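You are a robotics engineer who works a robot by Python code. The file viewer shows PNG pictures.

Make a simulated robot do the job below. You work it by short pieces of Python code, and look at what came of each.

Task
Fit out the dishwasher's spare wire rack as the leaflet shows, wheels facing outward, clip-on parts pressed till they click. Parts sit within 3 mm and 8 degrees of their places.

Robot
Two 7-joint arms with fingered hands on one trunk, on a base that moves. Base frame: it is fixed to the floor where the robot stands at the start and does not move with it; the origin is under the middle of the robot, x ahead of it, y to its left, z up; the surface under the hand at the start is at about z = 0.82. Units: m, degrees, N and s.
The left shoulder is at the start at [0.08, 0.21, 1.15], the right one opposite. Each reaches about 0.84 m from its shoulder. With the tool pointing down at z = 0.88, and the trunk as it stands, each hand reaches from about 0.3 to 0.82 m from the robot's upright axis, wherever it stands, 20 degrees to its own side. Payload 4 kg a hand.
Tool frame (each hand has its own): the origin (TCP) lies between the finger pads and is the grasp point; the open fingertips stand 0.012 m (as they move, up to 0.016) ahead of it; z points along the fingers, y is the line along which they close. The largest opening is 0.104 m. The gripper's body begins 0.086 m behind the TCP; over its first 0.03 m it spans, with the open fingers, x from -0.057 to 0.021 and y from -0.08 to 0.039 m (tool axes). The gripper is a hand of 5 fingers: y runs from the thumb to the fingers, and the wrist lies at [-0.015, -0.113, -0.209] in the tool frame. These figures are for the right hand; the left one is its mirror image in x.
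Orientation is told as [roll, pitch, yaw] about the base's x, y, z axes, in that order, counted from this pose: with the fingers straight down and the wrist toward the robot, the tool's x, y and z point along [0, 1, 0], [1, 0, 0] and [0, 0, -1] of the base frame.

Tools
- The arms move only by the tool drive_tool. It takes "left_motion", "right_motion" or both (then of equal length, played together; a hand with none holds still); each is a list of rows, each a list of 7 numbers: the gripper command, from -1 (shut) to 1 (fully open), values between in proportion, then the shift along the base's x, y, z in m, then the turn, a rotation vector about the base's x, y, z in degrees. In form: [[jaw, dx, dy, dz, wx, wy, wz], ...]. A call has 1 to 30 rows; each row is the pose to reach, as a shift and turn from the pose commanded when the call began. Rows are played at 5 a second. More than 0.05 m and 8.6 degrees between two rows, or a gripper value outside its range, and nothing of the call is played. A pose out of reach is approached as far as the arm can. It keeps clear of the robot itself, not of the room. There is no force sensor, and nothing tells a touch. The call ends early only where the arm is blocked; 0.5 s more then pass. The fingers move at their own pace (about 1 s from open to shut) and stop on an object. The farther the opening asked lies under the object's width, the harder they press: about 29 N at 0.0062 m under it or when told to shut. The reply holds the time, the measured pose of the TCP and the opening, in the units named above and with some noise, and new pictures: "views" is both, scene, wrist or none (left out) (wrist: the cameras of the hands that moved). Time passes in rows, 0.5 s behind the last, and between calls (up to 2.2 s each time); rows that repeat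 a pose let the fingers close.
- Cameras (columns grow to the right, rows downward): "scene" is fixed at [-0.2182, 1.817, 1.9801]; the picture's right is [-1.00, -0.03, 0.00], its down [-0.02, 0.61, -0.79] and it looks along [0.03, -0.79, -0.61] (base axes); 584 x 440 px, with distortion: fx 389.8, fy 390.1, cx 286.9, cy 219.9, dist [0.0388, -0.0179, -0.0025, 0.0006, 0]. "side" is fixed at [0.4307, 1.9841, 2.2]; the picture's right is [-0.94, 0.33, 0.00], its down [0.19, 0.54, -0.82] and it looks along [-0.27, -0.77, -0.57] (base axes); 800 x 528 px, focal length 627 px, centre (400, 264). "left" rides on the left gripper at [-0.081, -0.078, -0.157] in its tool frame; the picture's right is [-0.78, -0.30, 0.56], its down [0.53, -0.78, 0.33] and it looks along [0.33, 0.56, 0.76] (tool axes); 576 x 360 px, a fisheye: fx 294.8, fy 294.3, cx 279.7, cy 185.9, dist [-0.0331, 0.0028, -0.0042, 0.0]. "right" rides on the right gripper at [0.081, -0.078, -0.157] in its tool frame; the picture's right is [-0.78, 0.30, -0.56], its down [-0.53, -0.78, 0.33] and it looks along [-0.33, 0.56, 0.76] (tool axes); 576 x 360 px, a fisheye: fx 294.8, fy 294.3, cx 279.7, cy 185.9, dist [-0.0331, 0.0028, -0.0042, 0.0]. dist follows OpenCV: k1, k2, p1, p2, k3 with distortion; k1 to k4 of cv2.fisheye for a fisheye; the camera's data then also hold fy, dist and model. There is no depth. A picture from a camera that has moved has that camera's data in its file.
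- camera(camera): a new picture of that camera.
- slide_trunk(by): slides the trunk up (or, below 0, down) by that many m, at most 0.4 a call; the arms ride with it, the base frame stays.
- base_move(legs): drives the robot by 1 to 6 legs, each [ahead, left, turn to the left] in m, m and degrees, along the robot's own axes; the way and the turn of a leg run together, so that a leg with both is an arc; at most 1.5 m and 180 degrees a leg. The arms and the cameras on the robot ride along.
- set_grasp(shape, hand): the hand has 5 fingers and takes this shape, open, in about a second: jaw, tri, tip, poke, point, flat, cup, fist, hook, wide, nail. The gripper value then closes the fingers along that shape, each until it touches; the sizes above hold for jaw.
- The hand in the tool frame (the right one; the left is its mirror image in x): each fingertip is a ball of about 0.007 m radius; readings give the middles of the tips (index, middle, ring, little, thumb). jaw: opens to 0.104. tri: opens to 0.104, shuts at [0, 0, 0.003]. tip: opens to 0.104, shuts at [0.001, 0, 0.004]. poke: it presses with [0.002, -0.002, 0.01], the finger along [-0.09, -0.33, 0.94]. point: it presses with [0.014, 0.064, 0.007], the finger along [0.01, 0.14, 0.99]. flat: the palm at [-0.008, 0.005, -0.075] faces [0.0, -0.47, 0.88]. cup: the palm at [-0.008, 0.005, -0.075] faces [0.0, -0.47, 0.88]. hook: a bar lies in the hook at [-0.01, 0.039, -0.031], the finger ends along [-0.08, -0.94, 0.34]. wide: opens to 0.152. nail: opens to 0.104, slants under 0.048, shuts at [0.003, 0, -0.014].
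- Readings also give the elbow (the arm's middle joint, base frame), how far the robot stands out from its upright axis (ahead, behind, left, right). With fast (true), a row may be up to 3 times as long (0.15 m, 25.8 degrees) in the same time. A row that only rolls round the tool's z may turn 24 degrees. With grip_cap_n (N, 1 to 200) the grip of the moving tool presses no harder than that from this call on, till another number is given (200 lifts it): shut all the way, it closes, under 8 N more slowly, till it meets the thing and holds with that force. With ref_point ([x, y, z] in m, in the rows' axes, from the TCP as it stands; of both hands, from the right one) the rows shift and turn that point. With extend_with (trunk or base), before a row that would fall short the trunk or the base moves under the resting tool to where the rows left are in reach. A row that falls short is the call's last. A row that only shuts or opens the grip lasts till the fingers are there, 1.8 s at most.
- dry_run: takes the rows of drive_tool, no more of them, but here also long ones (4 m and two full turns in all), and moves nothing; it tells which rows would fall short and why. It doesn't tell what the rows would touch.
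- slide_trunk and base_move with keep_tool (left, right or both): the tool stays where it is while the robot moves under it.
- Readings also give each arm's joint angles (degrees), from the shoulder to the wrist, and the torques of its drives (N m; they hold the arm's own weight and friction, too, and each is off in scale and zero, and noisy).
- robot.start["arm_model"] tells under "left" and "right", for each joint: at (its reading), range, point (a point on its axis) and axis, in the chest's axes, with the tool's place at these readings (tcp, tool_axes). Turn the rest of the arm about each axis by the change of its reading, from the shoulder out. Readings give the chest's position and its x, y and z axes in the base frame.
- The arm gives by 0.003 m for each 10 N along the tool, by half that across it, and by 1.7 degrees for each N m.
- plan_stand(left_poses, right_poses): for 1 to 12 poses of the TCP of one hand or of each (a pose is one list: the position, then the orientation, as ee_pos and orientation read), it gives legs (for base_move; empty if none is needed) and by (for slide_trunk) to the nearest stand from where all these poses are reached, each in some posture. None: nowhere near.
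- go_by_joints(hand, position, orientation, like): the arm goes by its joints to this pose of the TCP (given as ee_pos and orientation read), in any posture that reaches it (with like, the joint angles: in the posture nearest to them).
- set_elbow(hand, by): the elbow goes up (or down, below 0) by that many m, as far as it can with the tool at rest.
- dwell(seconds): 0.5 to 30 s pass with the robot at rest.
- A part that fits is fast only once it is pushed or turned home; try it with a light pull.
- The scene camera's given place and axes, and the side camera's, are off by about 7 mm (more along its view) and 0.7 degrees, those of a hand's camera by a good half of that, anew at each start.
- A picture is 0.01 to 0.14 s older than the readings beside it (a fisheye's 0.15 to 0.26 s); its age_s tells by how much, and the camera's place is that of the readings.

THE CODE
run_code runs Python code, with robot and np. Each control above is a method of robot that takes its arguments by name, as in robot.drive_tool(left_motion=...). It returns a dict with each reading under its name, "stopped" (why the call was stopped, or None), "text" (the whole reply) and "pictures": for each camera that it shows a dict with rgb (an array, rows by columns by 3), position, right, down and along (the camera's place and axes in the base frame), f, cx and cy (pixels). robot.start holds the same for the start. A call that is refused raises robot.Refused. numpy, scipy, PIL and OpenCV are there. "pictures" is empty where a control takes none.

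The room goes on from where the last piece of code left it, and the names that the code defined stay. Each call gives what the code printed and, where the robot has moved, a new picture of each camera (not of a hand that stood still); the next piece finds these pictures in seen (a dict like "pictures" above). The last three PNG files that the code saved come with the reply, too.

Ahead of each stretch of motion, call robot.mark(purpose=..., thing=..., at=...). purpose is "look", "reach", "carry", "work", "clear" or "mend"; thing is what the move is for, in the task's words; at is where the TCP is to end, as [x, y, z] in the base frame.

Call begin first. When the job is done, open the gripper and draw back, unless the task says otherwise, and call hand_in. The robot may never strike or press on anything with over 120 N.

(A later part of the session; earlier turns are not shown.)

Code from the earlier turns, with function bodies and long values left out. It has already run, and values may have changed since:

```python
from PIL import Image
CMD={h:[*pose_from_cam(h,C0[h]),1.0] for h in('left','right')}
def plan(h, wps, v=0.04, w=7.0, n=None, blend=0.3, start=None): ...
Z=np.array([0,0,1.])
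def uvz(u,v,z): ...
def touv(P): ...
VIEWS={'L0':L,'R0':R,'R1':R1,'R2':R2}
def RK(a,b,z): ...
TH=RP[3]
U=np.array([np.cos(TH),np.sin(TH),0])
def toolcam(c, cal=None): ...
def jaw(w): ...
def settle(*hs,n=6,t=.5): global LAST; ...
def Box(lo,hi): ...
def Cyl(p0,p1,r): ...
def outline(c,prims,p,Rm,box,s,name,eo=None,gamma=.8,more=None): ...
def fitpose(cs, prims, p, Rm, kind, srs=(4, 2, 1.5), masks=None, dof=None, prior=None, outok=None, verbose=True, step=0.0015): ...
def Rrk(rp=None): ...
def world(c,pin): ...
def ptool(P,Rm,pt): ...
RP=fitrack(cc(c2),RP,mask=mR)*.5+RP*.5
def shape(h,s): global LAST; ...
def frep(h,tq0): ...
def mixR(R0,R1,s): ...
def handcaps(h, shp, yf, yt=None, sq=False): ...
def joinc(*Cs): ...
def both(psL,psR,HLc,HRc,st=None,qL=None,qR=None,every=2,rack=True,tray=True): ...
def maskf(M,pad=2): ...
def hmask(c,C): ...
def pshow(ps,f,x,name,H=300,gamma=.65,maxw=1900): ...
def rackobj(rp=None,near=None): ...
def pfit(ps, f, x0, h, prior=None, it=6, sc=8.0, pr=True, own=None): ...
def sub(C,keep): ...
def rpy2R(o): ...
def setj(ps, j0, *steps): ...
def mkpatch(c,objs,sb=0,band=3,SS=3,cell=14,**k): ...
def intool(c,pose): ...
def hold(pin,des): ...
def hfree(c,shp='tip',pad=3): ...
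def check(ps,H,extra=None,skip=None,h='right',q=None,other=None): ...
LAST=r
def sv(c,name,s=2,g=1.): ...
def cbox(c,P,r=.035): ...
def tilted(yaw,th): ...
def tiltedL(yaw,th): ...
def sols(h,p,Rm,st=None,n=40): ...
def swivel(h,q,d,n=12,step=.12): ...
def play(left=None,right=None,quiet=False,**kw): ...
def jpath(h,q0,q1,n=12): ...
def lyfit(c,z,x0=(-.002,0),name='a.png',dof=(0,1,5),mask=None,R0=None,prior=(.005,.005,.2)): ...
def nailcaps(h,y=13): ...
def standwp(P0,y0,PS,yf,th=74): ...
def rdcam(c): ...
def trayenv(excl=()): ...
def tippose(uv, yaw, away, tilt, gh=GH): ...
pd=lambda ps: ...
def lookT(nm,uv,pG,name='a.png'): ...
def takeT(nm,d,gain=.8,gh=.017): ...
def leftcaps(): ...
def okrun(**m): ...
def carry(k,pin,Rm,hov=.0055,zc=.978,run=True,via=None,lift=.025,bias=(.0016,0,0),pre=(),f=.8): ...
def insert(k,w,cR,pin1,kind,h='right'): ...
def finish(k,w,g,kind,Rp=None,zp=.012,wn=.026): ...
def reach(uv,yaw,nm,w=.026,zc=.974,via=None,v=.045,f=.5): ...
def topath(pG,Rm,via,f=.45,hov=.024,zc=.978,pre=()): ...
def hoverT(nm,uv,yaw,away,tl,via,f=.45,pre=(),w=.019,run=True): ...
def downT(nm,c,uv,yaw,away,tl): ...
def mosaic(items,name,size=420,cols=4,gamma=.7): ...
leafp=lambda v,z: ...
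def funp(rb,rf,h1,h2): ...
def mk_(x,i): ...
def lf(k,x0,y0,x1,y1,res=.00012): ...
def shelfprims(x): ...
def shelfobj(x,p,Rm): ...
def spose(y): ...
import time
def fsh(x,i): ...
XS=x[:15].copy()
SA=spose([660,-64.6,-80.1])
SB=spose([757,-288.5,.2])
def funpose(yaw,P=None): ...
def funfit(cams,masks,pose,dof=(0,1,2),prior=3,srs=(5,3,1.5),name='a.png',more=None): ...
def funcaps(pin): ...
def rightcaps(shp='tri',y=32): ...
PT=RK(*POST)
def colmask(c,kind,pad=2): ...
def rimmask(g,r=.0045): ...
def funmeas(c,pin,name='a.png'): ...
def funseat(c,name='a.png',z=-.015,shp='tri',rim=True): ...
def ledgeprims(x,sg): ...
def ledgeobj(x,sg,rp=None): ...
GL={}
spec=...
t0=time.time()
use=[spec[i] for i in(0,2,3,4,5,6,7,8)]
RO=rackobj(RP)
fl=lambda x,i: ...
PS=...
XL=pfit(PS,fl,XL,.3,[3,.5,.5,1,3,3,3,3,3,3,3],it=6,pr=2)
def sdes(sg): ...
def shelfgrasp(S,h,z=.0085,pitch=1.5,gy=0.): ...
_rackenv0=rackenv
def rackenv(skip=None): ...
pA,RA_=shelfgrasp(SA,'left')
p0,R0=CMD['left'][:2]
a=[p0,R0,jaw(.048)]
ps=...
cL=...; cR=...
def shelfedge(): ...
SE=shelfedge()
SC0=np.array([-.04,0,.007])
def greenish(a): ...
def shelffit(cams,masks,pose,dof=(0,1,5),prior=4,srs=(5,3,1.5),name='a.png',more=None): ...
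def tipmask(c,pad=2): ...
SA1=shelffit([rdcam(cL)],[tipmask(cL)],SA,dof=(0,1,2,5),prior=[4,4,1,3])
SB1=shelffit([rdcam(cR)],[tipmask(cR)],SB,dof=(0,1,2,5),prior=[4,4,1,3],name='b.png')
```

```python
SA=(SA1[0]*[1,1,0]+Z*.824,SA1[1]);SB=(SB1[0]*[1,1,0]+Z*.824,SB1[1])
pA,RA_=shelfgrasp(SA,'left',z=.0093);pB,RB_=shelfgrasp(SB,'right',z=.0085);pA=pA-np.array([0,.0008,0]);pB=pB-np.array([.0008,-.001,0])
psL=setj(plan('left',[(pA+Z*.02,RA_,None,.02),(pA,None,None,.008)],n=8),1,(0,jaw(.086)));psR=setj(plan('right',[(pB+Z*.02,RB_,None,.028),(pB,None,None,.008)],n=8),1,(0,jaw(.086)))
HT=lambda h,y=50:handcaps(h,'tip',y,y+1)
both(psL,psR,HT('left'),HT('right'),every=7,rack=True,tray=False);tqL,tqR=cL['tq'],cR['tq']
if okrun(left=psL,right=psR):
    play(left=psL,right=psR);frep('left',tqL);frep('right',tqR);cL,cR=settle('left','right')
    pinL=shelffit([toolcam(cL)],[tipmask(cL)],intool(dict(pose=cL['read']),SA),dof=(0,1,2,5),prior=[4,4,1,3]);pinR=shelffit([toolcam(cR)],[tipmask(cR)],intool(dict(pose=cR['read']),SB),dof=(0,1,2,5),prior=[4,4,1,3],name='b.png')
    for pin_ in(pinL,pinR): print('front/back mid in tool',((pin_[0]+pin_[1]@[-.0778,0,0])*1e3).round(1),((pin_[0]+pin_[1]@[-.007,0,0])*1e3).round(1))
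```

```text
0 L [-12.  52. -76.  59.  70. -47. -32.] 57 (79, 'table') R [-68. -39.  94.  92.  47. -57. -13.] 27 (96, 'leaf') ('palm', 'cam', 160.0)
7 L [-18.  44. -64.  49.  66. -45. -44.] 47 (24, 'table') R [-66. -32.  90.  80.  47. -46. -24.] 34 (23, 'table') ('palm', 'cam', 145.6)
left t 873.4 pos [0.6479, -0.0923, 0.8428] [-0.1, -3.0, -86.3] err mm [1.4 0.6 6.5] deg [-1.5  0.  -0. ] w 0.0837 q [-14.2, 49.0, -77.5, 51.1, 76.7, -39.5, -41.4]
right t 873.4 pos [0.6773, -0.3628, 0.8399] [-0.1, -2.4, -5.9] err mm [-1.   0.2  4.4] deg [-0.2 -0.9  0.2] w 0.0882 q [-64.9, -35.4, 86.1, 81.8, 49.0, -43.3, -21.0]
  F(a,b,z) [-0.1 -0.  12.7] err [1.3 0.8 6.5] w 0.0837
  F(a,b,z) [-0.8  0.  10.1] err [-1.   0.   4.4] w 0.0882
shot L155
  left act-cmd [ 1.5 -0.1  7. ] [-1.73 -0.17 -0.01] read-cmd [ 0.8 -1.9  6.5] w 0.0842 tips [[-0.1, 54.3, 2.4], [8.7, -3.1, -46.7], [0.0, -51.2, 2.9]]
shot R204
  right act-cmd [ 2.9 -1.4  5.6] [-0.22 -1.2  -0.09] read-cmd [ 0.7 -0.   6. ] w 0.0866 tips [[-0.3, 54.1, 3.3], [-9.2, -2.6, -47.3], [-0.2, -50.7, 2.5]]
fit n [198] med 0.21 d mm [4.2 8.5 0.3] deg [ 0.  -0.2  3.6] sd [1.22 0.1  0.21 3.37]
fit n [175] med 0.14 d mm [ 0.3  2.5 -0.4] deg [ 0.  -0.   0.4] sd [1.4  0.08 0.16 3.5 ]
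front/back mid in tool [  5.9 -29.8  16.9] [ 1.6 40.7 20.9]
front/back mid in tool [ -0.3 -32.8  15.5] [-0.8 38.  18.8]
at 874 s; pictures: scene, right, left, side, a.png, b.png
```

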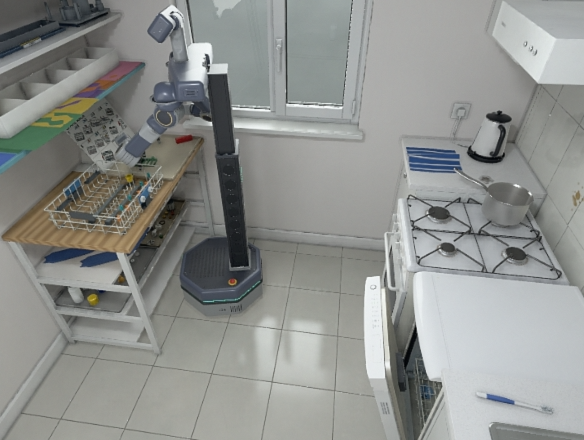

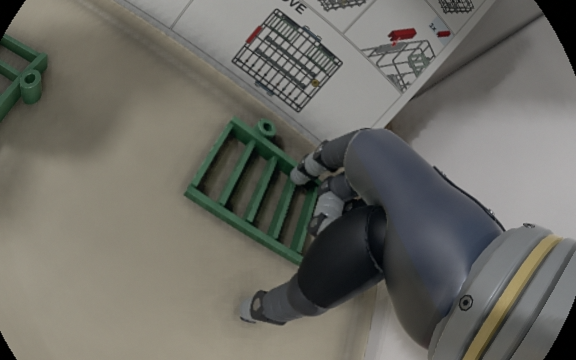

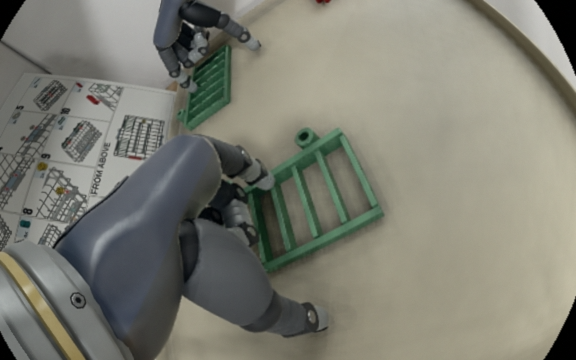

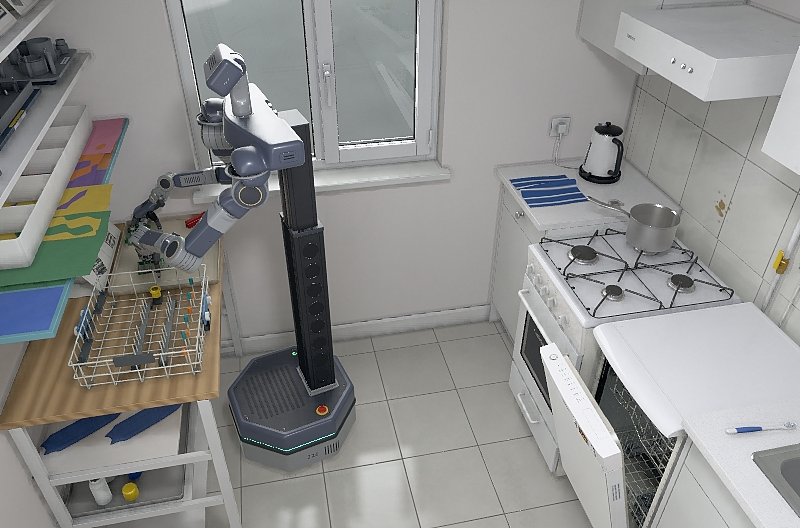

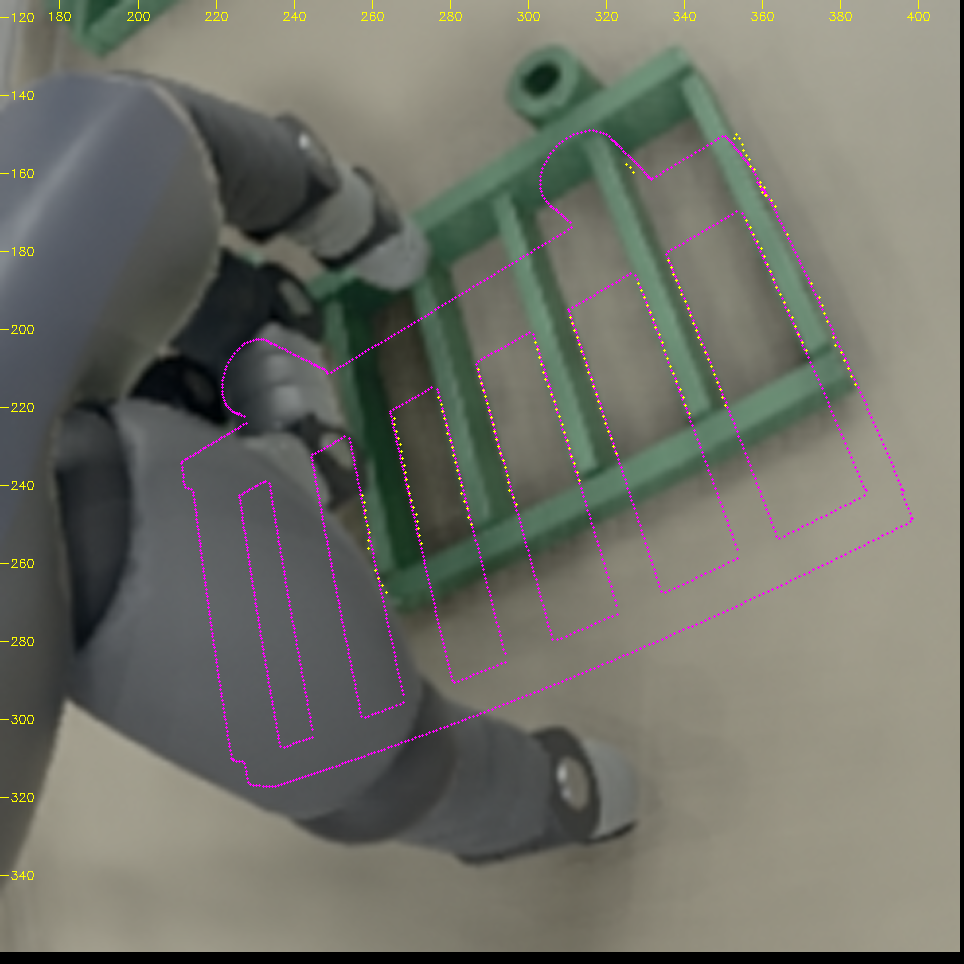

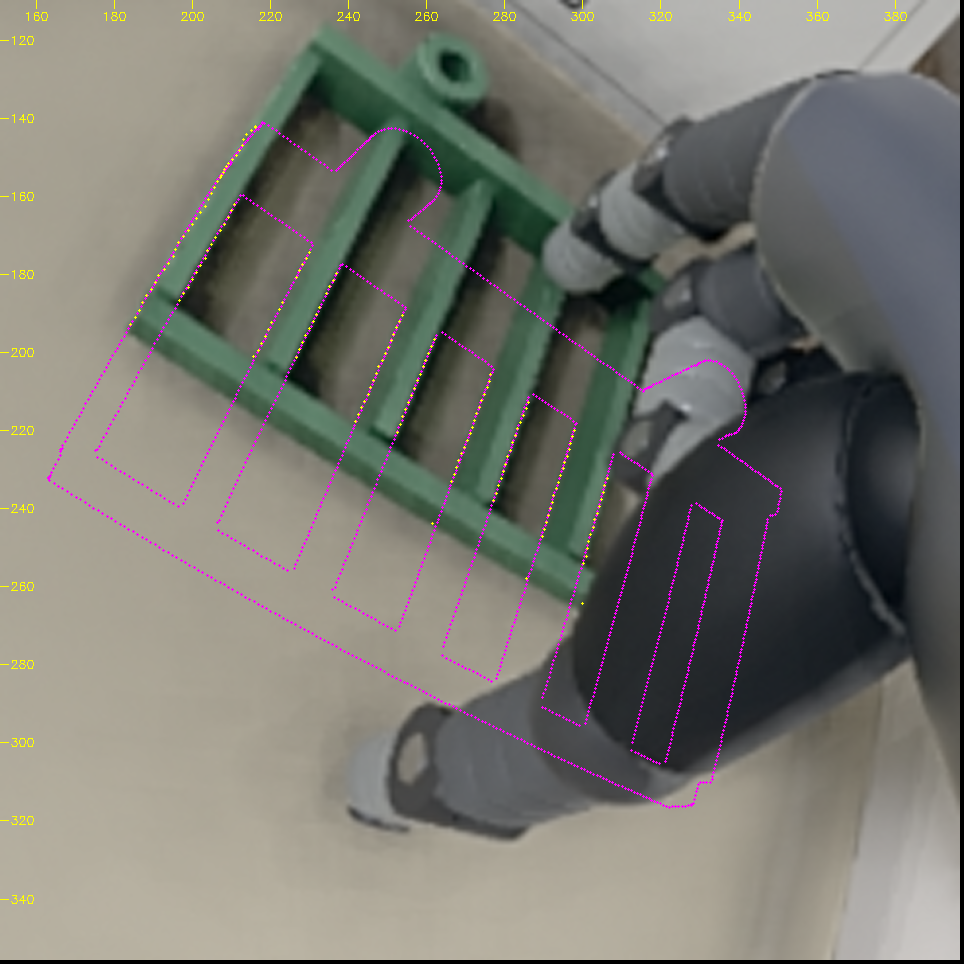

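```python
print([round(x[2],3) for x in psL],[round(x[2],3) for x in psR]); print([touv(x[0]).round(3).tolist() for x in psR]); print(LAST['text'][:1500])
SA2=shelffit([rdcam(cL)],[tipmask(cL)],(SA[0]+SA[1]@[.028,.005,0],SA[1]),dof=(0,1,5),prior=[8,8,6],srs=(10,7,4,1.5));SB2=shelffit([rdcam(cR)],[tipmask(cR)],(SB[0]+SB[1]@[.028,0,0],SB[1]),dof=(0,1,5),prior=[8,8,6],srs=(10,7,4,1.5),name='b.png')
for S in(SA2,SB2): print(touv(S[0]).round(4),np.degrees(np.arctan2(S[1][1,0],S[1][0,0])-TH).round(2))
```

```text
[0.654, 0.654, 0.654, 0.654, 0.654, 0.654, 0.654, 0.654] [0.654, 0.654, 0.654, 0.654, 0.654, 0.654, 0.654, 0.654]
[[0.714, -0.289, 0.914], [0.714, -0.288, 0.897], [0.714, -0.288, 0.875], [0.714, -0.288, 0.857], [0.714, -0.287, 0.848], [0.714, -0.287, 0.842], [0.714, -0.287, 0.837], [0.714, -0.287, 0.835]]
time_s: 873.9
left_ee_pos: [0.6473, -0.0948, 0.8428]
left_orientation: [-0.2, -3.2, -86.3]
left_grip_width: 0.0842
left_shape: tip
left_fingertips: [[-0.0001, 0.0543, 0.0024], [0.0087, -0.0031, -0.0467], [0.0257, -0.0069, -0.0561], [0.0355, -0.008, -0.0623], [0.0, -0.0512, 0.0029]]
left_joint angles: [-14.3, 49.0, -77.5, 51.1, 76.7, -39.4, -41.4]
left_joint torques: [-0.49, 7.01, 0.56, -0.61, -0.79, -0.9, -0.25]
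left_elbow: [0.5244, 0.2935, 1.1187]
right_ee_pos: [0.679, -0.363, 0.8415]
right_orientation: [-0.2, -2.7, -6.0]
right_grip_width: 0.0866
right_shape: tip
right_fingertips: [[-0.0003, 0.0541, 0.0033], [-0.0092, -0.0026, -0.0473], [-0.0251, -0.008, -0.0546], [-0.0372, -0.0079, -0.0622], [-0.0002, -0.0507, 0.0025]]
right_joint angles: [-65.0, -35.4, 86.2, 81.8, 49.2, -43.1, -21.1]
right_joint torques: [-0.03, -6.1, 1.12, 1.91, -0.5, -0.81, -0.21]
right_elbow: [0.2714, -0.2734, 1.0761]
trunk travel left (down, up): [-0.694, 0.146]
robot x, y, heading: [0.2415, 0.0917, 6.1]
stands out: [0.456, 0.27, 0.288, 0.56]
chest position: [0.2435, 0.0874, 1.3196]
chest axes: [[0.9941, 0.1086, -0.0001], [-0.1086, 0.9941, 0.0001], [0.0001, 0.0, 1.0]]
fit n [518] med 0.19 d mm [-1.9 -4.2  0. ] deg [ 0.   0.  -3.4] sd [0.04 0.02 0.95]
fit n [479] med 0.18 d mm [ 3.3 -0.5  0. ] deg [ 0.   0.  -0.8] sd [0.04 0.02 0.95]
[ 0.666  -0.0955  0.824 ] -83.51
[ 0.789 -0.289  0.824] -0.66
at 874 s; pictures: a.png, b.png
```

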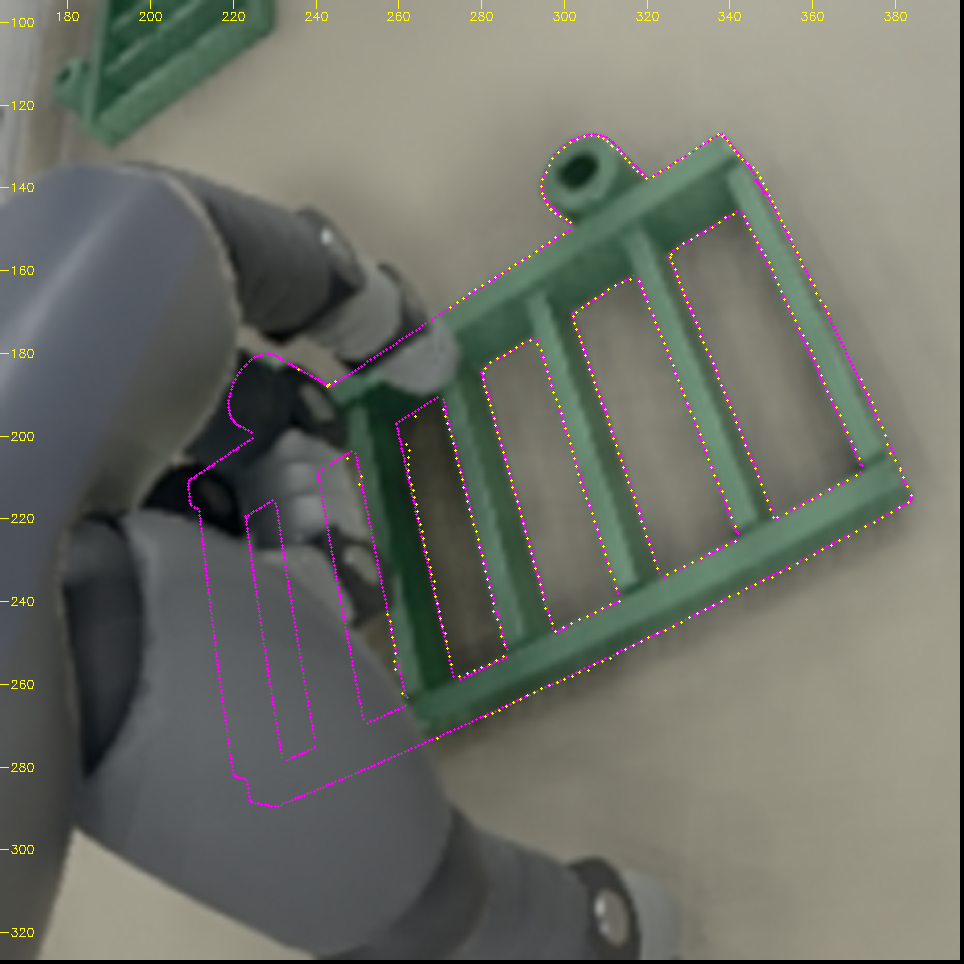

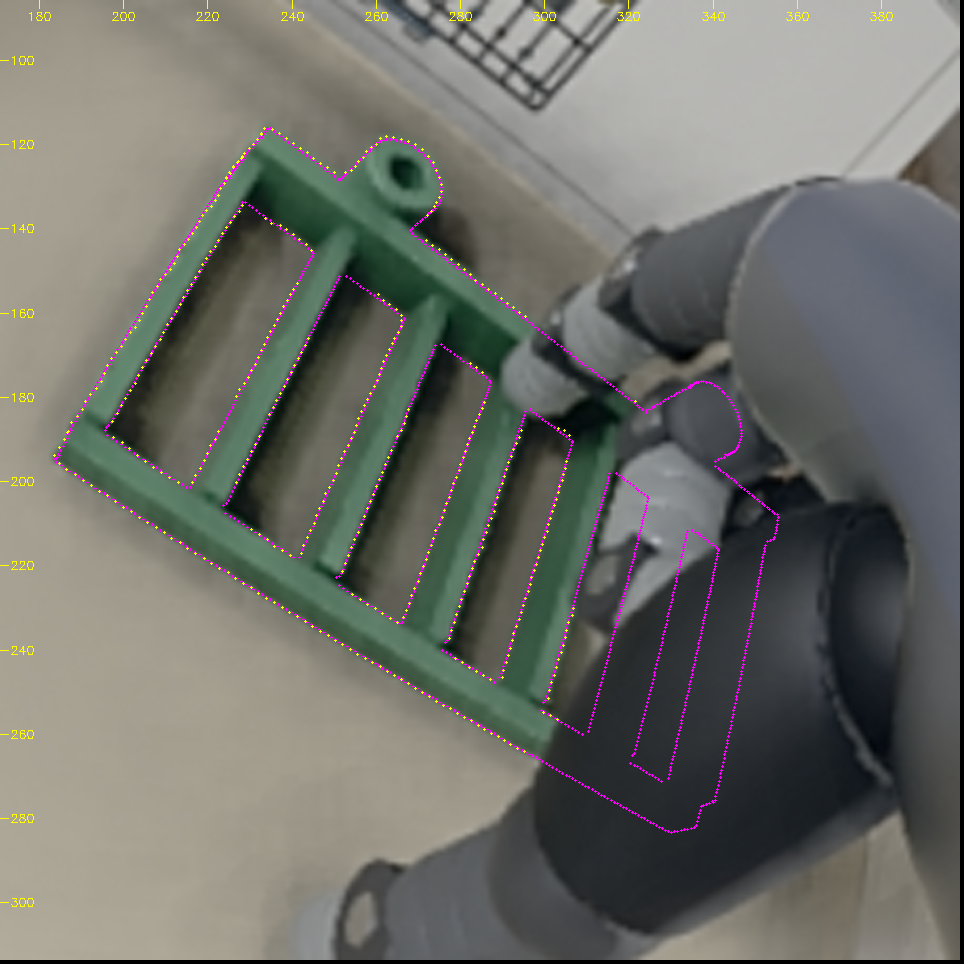

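```python
SA,SB=SA2,SB2
pA,RA_=shelfgrasp(SA,'left',z=.0093);pB,RB_=shelfgrasp(SB,'right',z=.0085);pB=pB-U*.003
robot.mark(purpose='mend',thing='green shelves',at=pB.tolist())
psL=plan('left',[(CMD['left'][0]+Z*.024,None,None),(pA+Z*.02,RA_,None)],n=6);psR=plan('right',[(CMD['right'][0]+Z*.024,None,None),(pB+Z*.02,RB_,None)],n=6)
both(psL,psR,HT('left'),HT('right'),every=7,rack=True,tray=False)
if okrun(left=psL,right=psR):
    play(left=psL,right=psR);cL,cR=settle('left','right')
    pinL=shelffit([toolcam(cL)],[tipmask(cL)],intool(dict(pose=cL['read']),SA),dof=(0,1,2,5),prior=[4,4,1,3]);pinR=shelffit([toolcam(cR)],[tipmask(cR)],intool(dict(pose=cR['read']),SB),dof=(0,1,2,5),prior=[4,4,1,3],name='b.png')
    for pin_ in(pinL,pinR): print('front/back mid in tool',((pin_[0]+pin_[1]@[-.0778,0,0])*1e3).round(1),((pin_[0]+pin_[1]@[-.007,0,0])*1e3).round(1))
```

```text
0 L [-16.  49. -75.  49.  75. -41. -41.] 47 (27, 'table') R [-67. -34.  89.  80.  48. -45. -21.] 32 (26, 'table') ('palm', 'cam', 145.5)
5 L [-25.  50. -63.  42.  73. -46. -48.] 40 (44, 'table') R [-76. -37.  94.  79.  47. -46. -16.] 29 (41, 'leaf') ('palm', 'cam', 118.9)
left t 875.5 pos [0.6502, -0.1228, 0.8567] [0.0, -1.4, -89.7] err mm [-1.4  1.1  0.4] deg [0.1 0.  0. ] w 0.085 q [-22.3, 53.2, -73.9, 44.4, 79.7, -42.6, -44.1]
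right t 875.5 pos [0.7071, -0.3669, 0.8558] [0.2, -1.1, -6.9] err mm [-0.2  0.2  0.3] deg [ 0.2  0.4 -0. ] w 0.0869 q [-74.1, -38.1, 91.7, 80.3, 47.1, -45.8, -13.9]
shot L156
  left act-cmd [-0.6 -0.2 -0.1] [ 0.11 -0.16  0.06] read-cmd [-1.1  0.9  0.2] w 0.085 tips [[-0.9, 49.0, 4.1], [8.7, -3.1, -46.7], [0.0, -51.2, 2.9]]
shot R205
  right act-cmd [ 0.3 -1.   0.1] [ 0.11  0.21 -0.19] read-cmd [-0.2 -0.1 -0.1] w 0.0869 tips [[-0.3, 50.2, 3.8], [-9.2, -2.6, -47.3], [-0.2, -50.7, 2.5]]
fit n [540] med 0.16 d mm [-1.6 -5.8 -0.7] deg [ 0.   0.  -0.2] sd [0.06 0.04 0.1  0.88]
fit n [341] med 0.13 d mm [ -0.7 -10.5  -0.1] deg [-0.  -0.   0.4] sd [0.52 0.05 0.12 1.46]
front/back mid in tool [ -0.7 -40.4  31. ] [-0.4 30.4 32.7]
front/back mid in tool [ -0.4 -42.6  30.7] [-0.9 28.2 32.1]
at 876 s; pictures: scene, right, left, side, a.png, b.png
```

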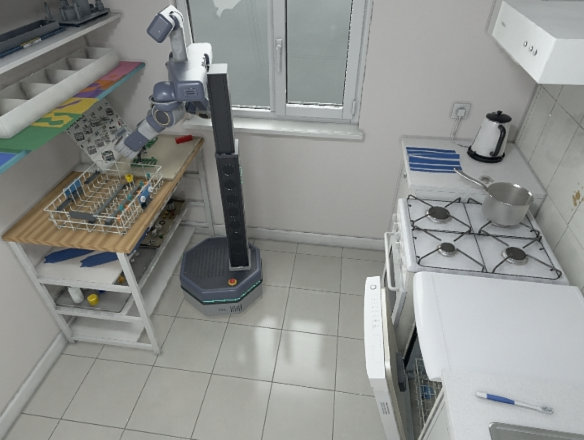

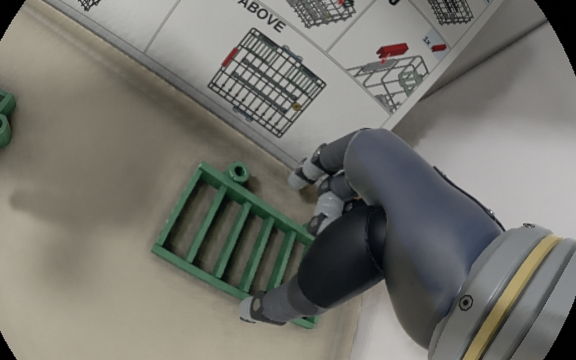

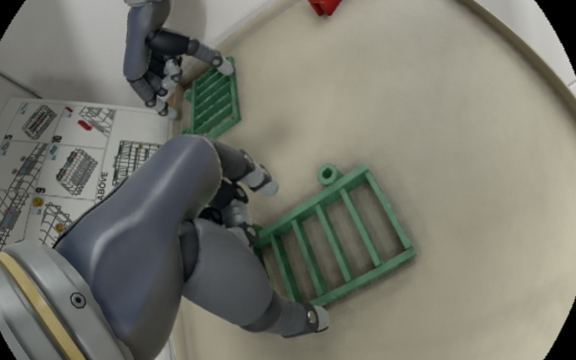

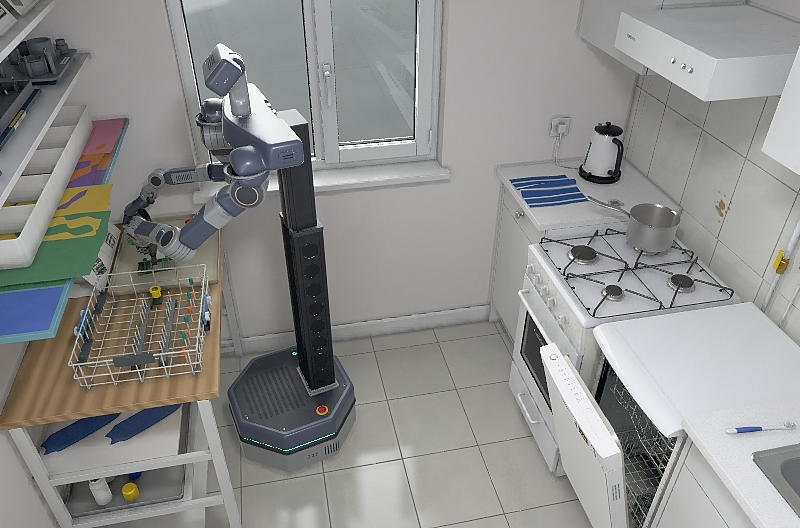

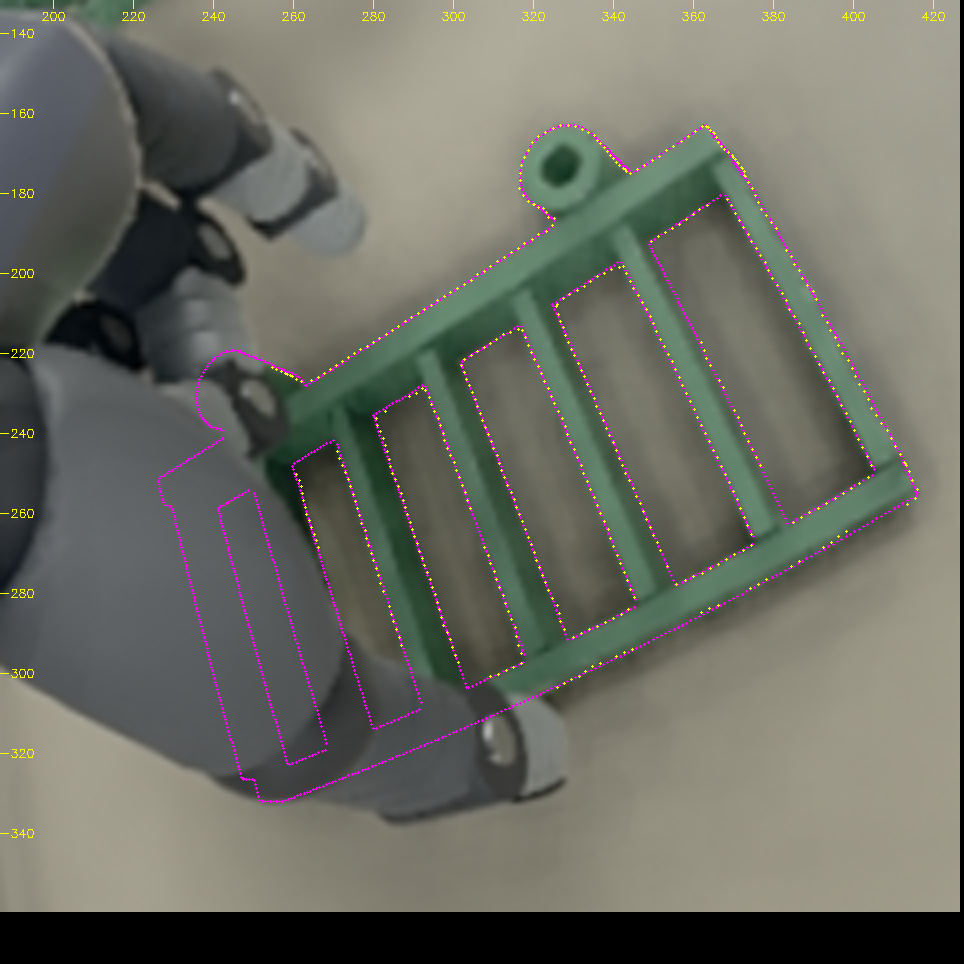

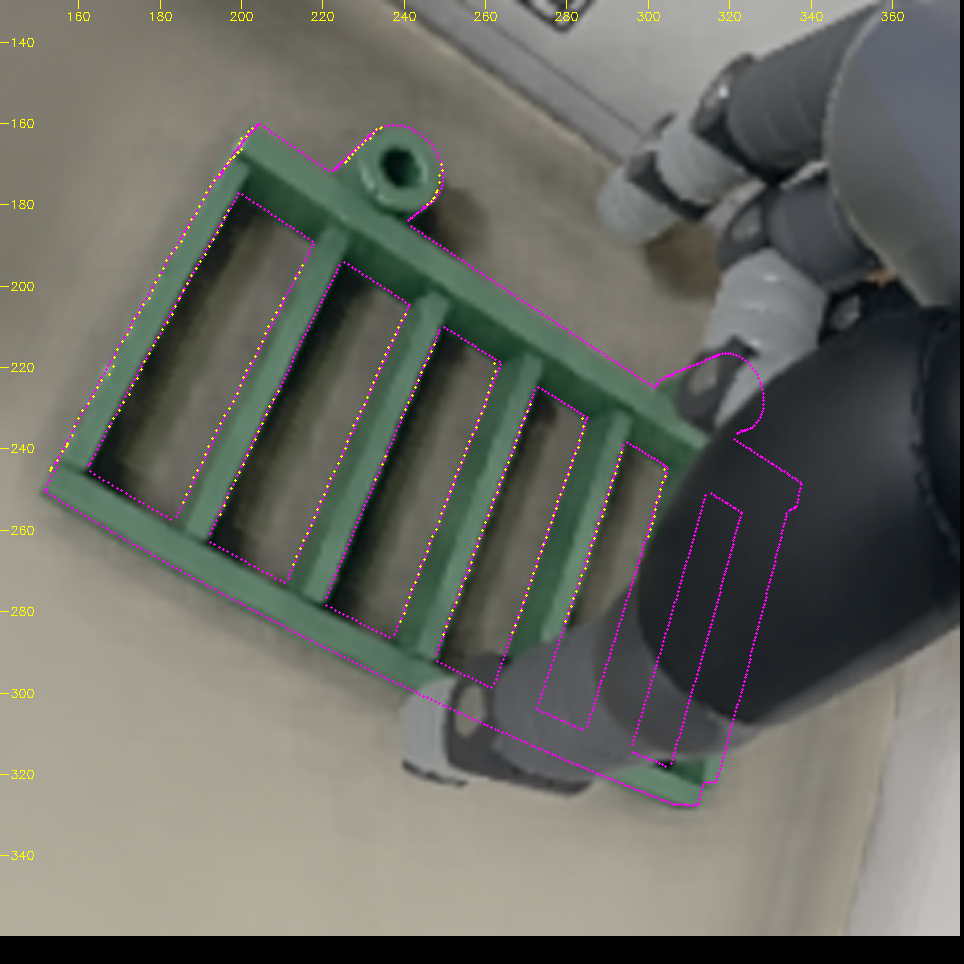

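```python
pinR=shelffit([toolcam(cR)],[tipmask(cR)],pinR,dof=(0,1,2,5),prior=[4,4,1,3],name='b.png')
SA=world(dict(pose=(CMD['left'][0],cL['pose'][1])),pinL);SB=world(dict(pose=(CMD['right'][0],cR['pose'][1])),pinR);print(touv(SA[0]),touv(SB[0]))
pA,RA_=shelfgrasp(SA,'left',z=.0088);pB,RB_=shelfgrasp(SB,'right',z=.0085)
robot.mark(purpose='reach',thing='green shelves',at=pB.tolist());tqL,tqR=cL['tq'],cR['tq']
psL=plan('left',[(pA+Z*.014,RA_,None),(pA,None,None)],n=6,blend=.4);psR=plan('right',[(pB+Z*.014,RB_,None),(pB,None,None)],n=6,blend=.4)
play(left=psL,right=psR,quiet=True);frep('left',tqL);frep('right',tqR);cL,cR=settle('left','right')
def pinrep(pin_): print('front/back mid in tool',((pin_[0]+pin_[1]@[-.0778,0,0])*1e3).round(1),((pin_[0]+pin_[1]@[-.007,0,0])*1e3).round(1),'roll',np.degrees(pin_[1][2,1]).round(1),'yaw',np.degrees(pin_[1][0,0]).round(1))
pinL=shelffit([toolcam(cL)],[tipmask(cL)],intool(dict(pose=cL['read']),SA),dof=(0,1,2,5),prior=[4,4,1,3]);pinR=shelffit([toolcam(cR)],[tipmask(cR)],intool(dict(pose=cR['read']),SB),dof=(0,1,2,5),prior=[4,4,1,3],name='b.png');pinrep(pinL);pinrep(pinR)
```

```text
fit n [499] med 0.17 d mm [ 0.2 -1.2 -0.5] deg [ 0.   0.  -0.1] sd [0.06 0.04 0.1  0.93]
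[ 0.66521267 -0.09064435  0.82432706] [ 0.77758987 -0.28960234  0.82459146]
  F(a,b,z) [0.1 0.1 2.5] err [-0.   0.5 -1.6] w 0.085
  F(a,b,z) [-1.1  0.4  1.3] err [ 0.5 -1.4 -0.6] w 0.0869
shot L157
  left act-cmd [ 0.5  0.4 -1.9] [ 0.35  0.08 -0.22] read-cmd [ 0.1  0.4 -1.7] w 0.085 tips [[-0.9, 49.0, 4.1], [8.7, -3.1, -46.7], [0.0, -51.2, 2.9]]
shot R206
  right act-cmd [ 1.2 -0.8  1.1] [ 0.05  0.16 -0.11] read-cmd [ 0.3 -1.2 -0.5] w 0.0869 tips [[-0.3, 50.2, 3.8], [-9.2, -2.6, -47.3], [-0.2, -50.7, 2.5]]
fit n [480] med 0.17 d mm [0.3 0.6 1.1] deg [ 0. -0.  0.] sd [0.07 0.04 0.1  0.94]
fit n [455] med 0.16 d mm [-0.7 -0.4  1.2] deg [ 0.   0.  -0.1] sd [0.06 0.03 0.09 0.89]
front/back mid in tool [  0.  -33.9  10.5] [ 0.3 36.9 11.8] roll -0.2 yaw 0.2
front/back mid in tool [  0.3 -35.9  11.4] [ 0.6 34.9 13. ] roll 0.0 yaw 0.2
at 878 s; pictures: scene, right, left, side, a.png, b.png
```

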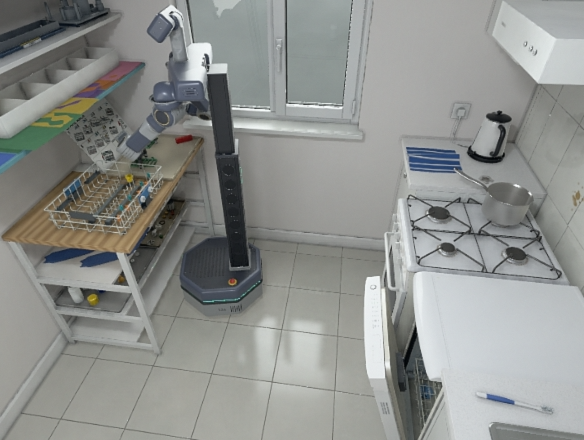

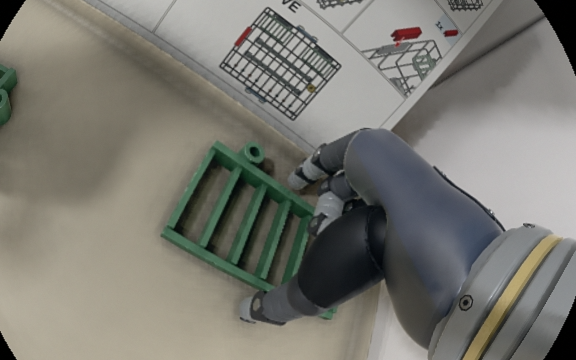

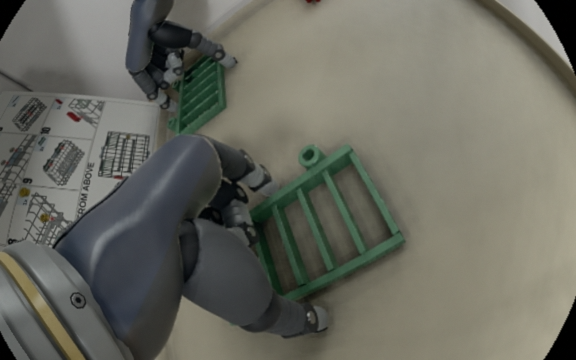

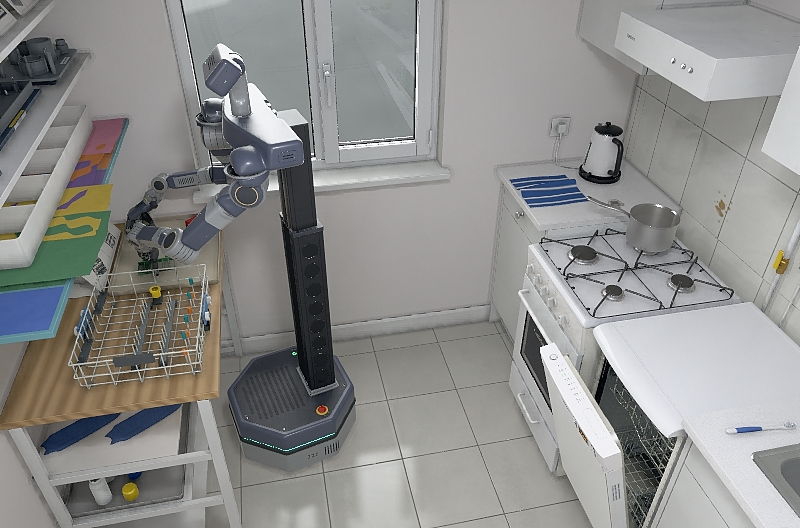

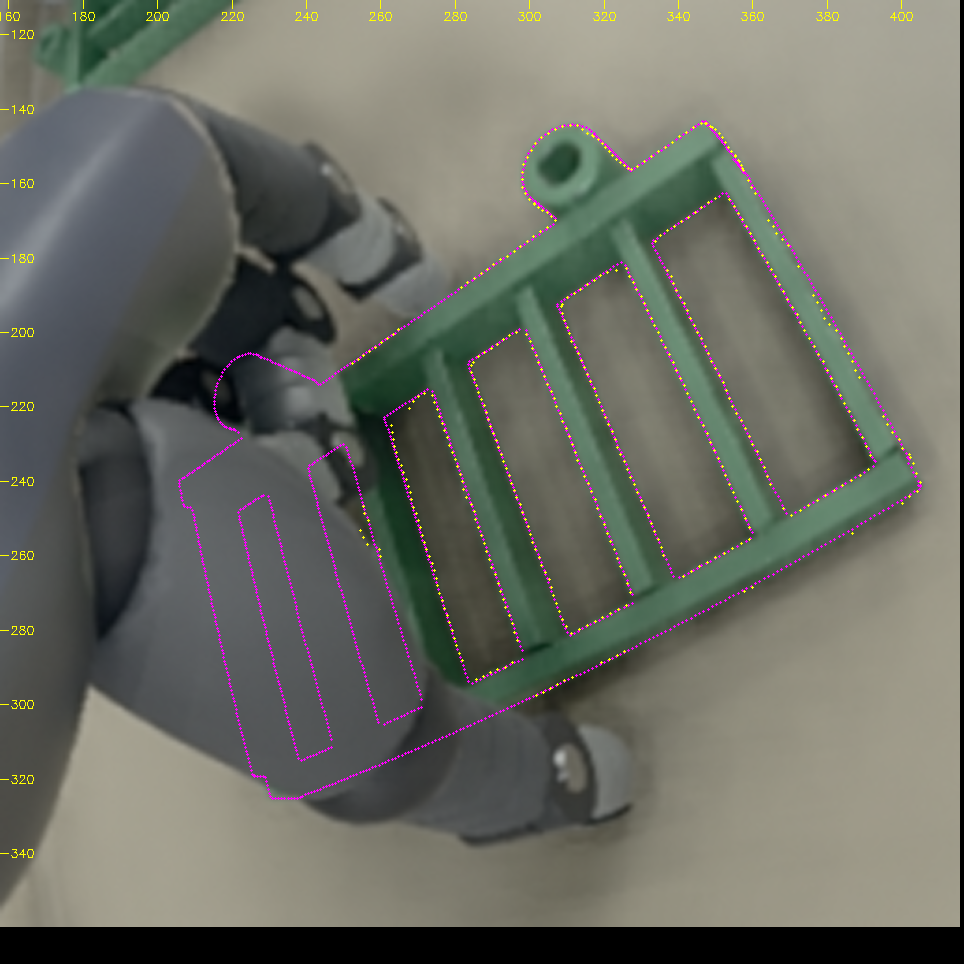

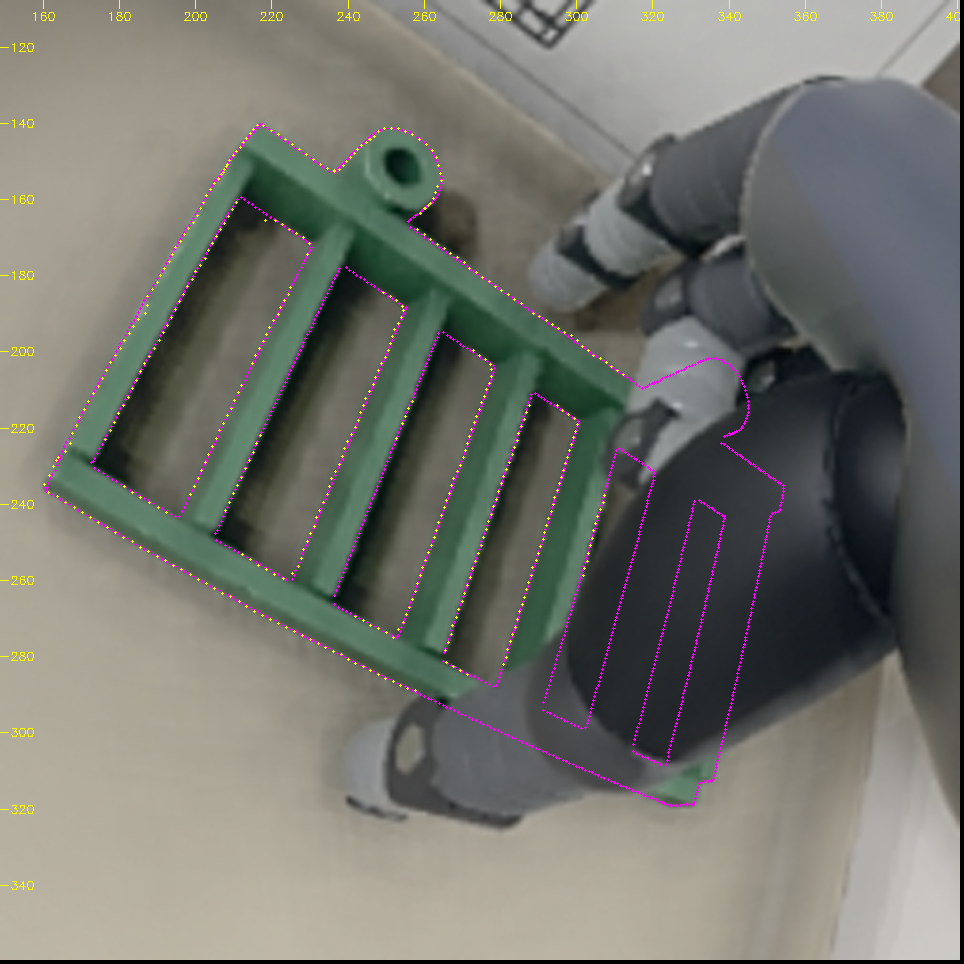

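```python
pr_=CMD['right'][0]-Z*.0008
play(left=[[CMD['left'][0],CMD['left'][1],CMD['left'][2]],[CMD['left'][0],CMD['left'][1],-1]],right=[[pr_,CMD['right'][1],CMD['right'][2]],[pr_,CMD['right'][1],-1]],grip_cap_n=8,quiet=True);cL,cR=settle('left','right')
P6=[3,3,1,2,2,3]
pinL=shelffit([toolcam(cL)],[tipmask(cL)],pinL,dof=range(6),prior=P6);pinR=shelffit([toolcam(cR)],[tipmask(cR)],pinR,dof=range(6),prior=P6,name='b.png');pinrep(pinL);pinrep(pinR)
```

```text
shot L158
  left act-cmd [ 0.3  1.4 -0.9] [ 0.48  0.12 -0.24] read-cmd [0.4 2.4 0.5] w 0.0664 tips [[0.5, 37.5, 4.0], [7.8, -3.4, -57.8], [-0.2, -42.9, 3.5]]
shot R207
  right act-cmd [0.3 0.2 1.4] [-0.03  0.31 -0.06] read-cmd [-1.8 -0.9  1. ] w 0.0669 tips [[-0.2, 38.6, 4.1], [-8.8, -1.7, -58.0], [0.2, -43.0, 3.2]]
fit n [472] med 0.16 d mm [-0.7 -4.2  0.4] deg [-0.2 -0.3  0.6] sd [0.08 0.04 0.12 1.91 2.49 1.  ]
fit n [437] med 0.14 d mm [-0.4 -1.9  0.2] deg [-0.5  0.3 -0.1] sd [0.08 0.04 0.11 1.83 2.5  1.03]
front/back mid in tool [ -0.3 -38.1  11. ] [-0.8 32.7 12.1] roll 0.1 yaw -0.4
front/back mid in tool [ -0.1 -37.7  11.9] [ 0.3 33.1 12.9] roll -0.3 yaw 0.4
at 881 s; pictures: scene, right, left, side, a.png, b.png
```

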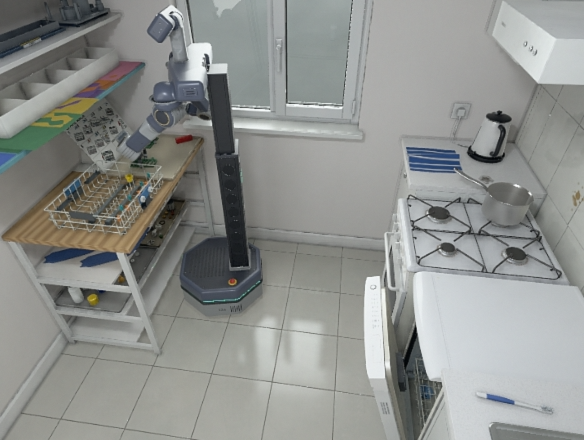

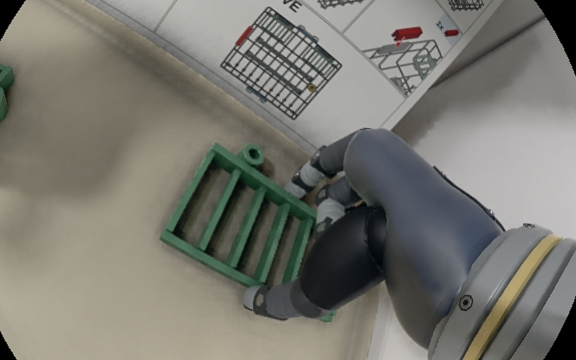

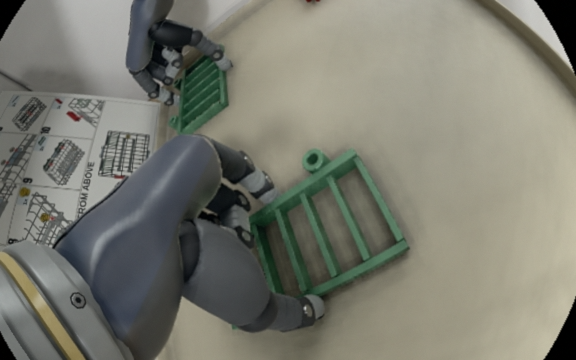

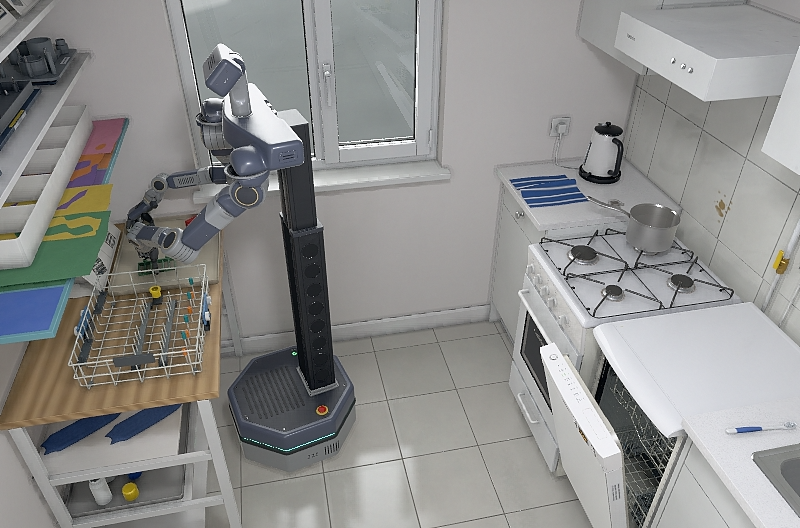

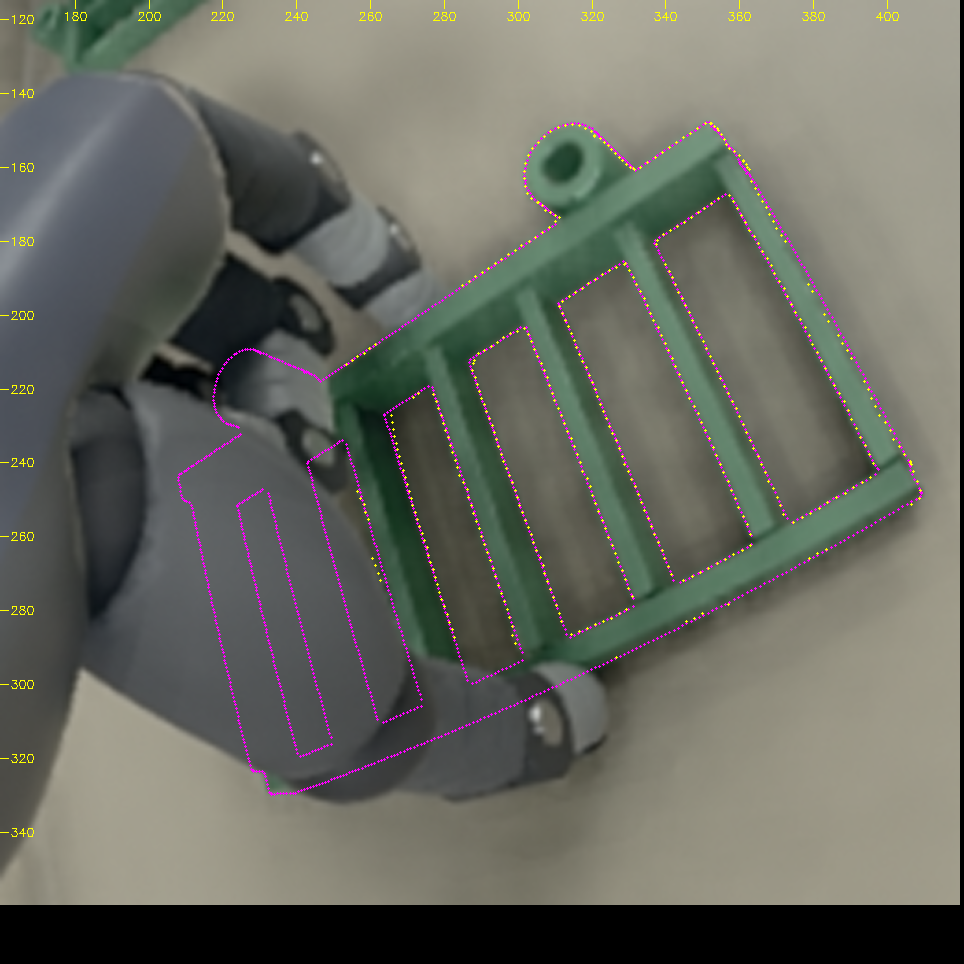

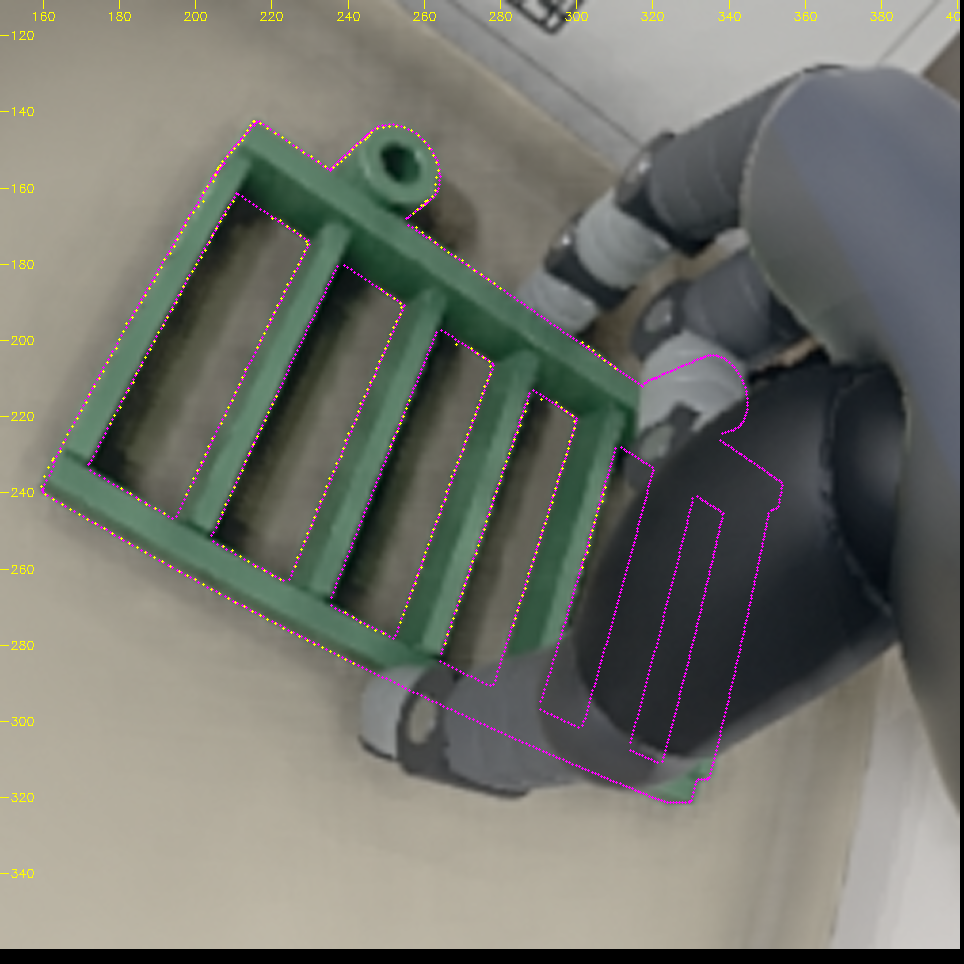

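```python
robot.mark(purpose='carry',thing='green shelves',at=hold(pinL,sdes(1))[0].tolist())
play(left=plan('left',[(CMD['left'][0]+Z*.02,None,None)],n=4),right=plan('right',[(CMD['right'][0]+Z*.02-U*.002,None,None)],n=4),quiet=True);cL,cR=settle('left','right')
pinL=shelffit([toolcam(cL)],[tipmask(cL)],pinL,dof=range(6),prior=P6);pinR=shelffit([toolcam(cR)],[tipmask(cR)],pinR,dof=range(6),prior=P6,name='b.png');pinrep(pinL);pinrep(pinR)
```

```text
shot L159
  left act-cmd [-1.4  0.2 -2.1] [ 0.12  0.05 -0.18] read-cmd [-0.6  0.5 -0.7] w 0.0674 tips [[0.3, 38.9, 4.1], [8.8, -0.9, -59.5], [-1.3, -42.3, 2.8]]
shot R208
  right act-cmd [ 1.3 -0.8 -0.9] [-0.11  0.1  -0.15] read-cmd [ 1.6 -0.8  0.5] w 0.0674 tips [[-0.2, 38.6, 4.1], [-8.8, -1.8, -58.9], [0.2, -43.0, 3.2]]
fit n [485] med 0.17 d mm [0.1 0.8 0.2] deg [-0.3  0.2 -0. ] sd [0.07 0.04 0.12 1.74 2.34 0.91]
fit n [514] med 0.17 d mm [0.2 0.4 0.1] deg [ 0.1 -0.3  0.1] sd [0.08 0.05 0.13 1.8  2.59 0.97]
front/back mid in tool [ -0.2 -37.3  11.5] [-0.7 33.5 12.1] roll -0.1 yaw -0.3
front/back mid in tool [  0.1 -37.4  11.9] [ 0.4 33.4 13.1] roll -0.0 yaw 0.2
at 883 s; pictures: scene, right, left, side, a.png, b.png
```

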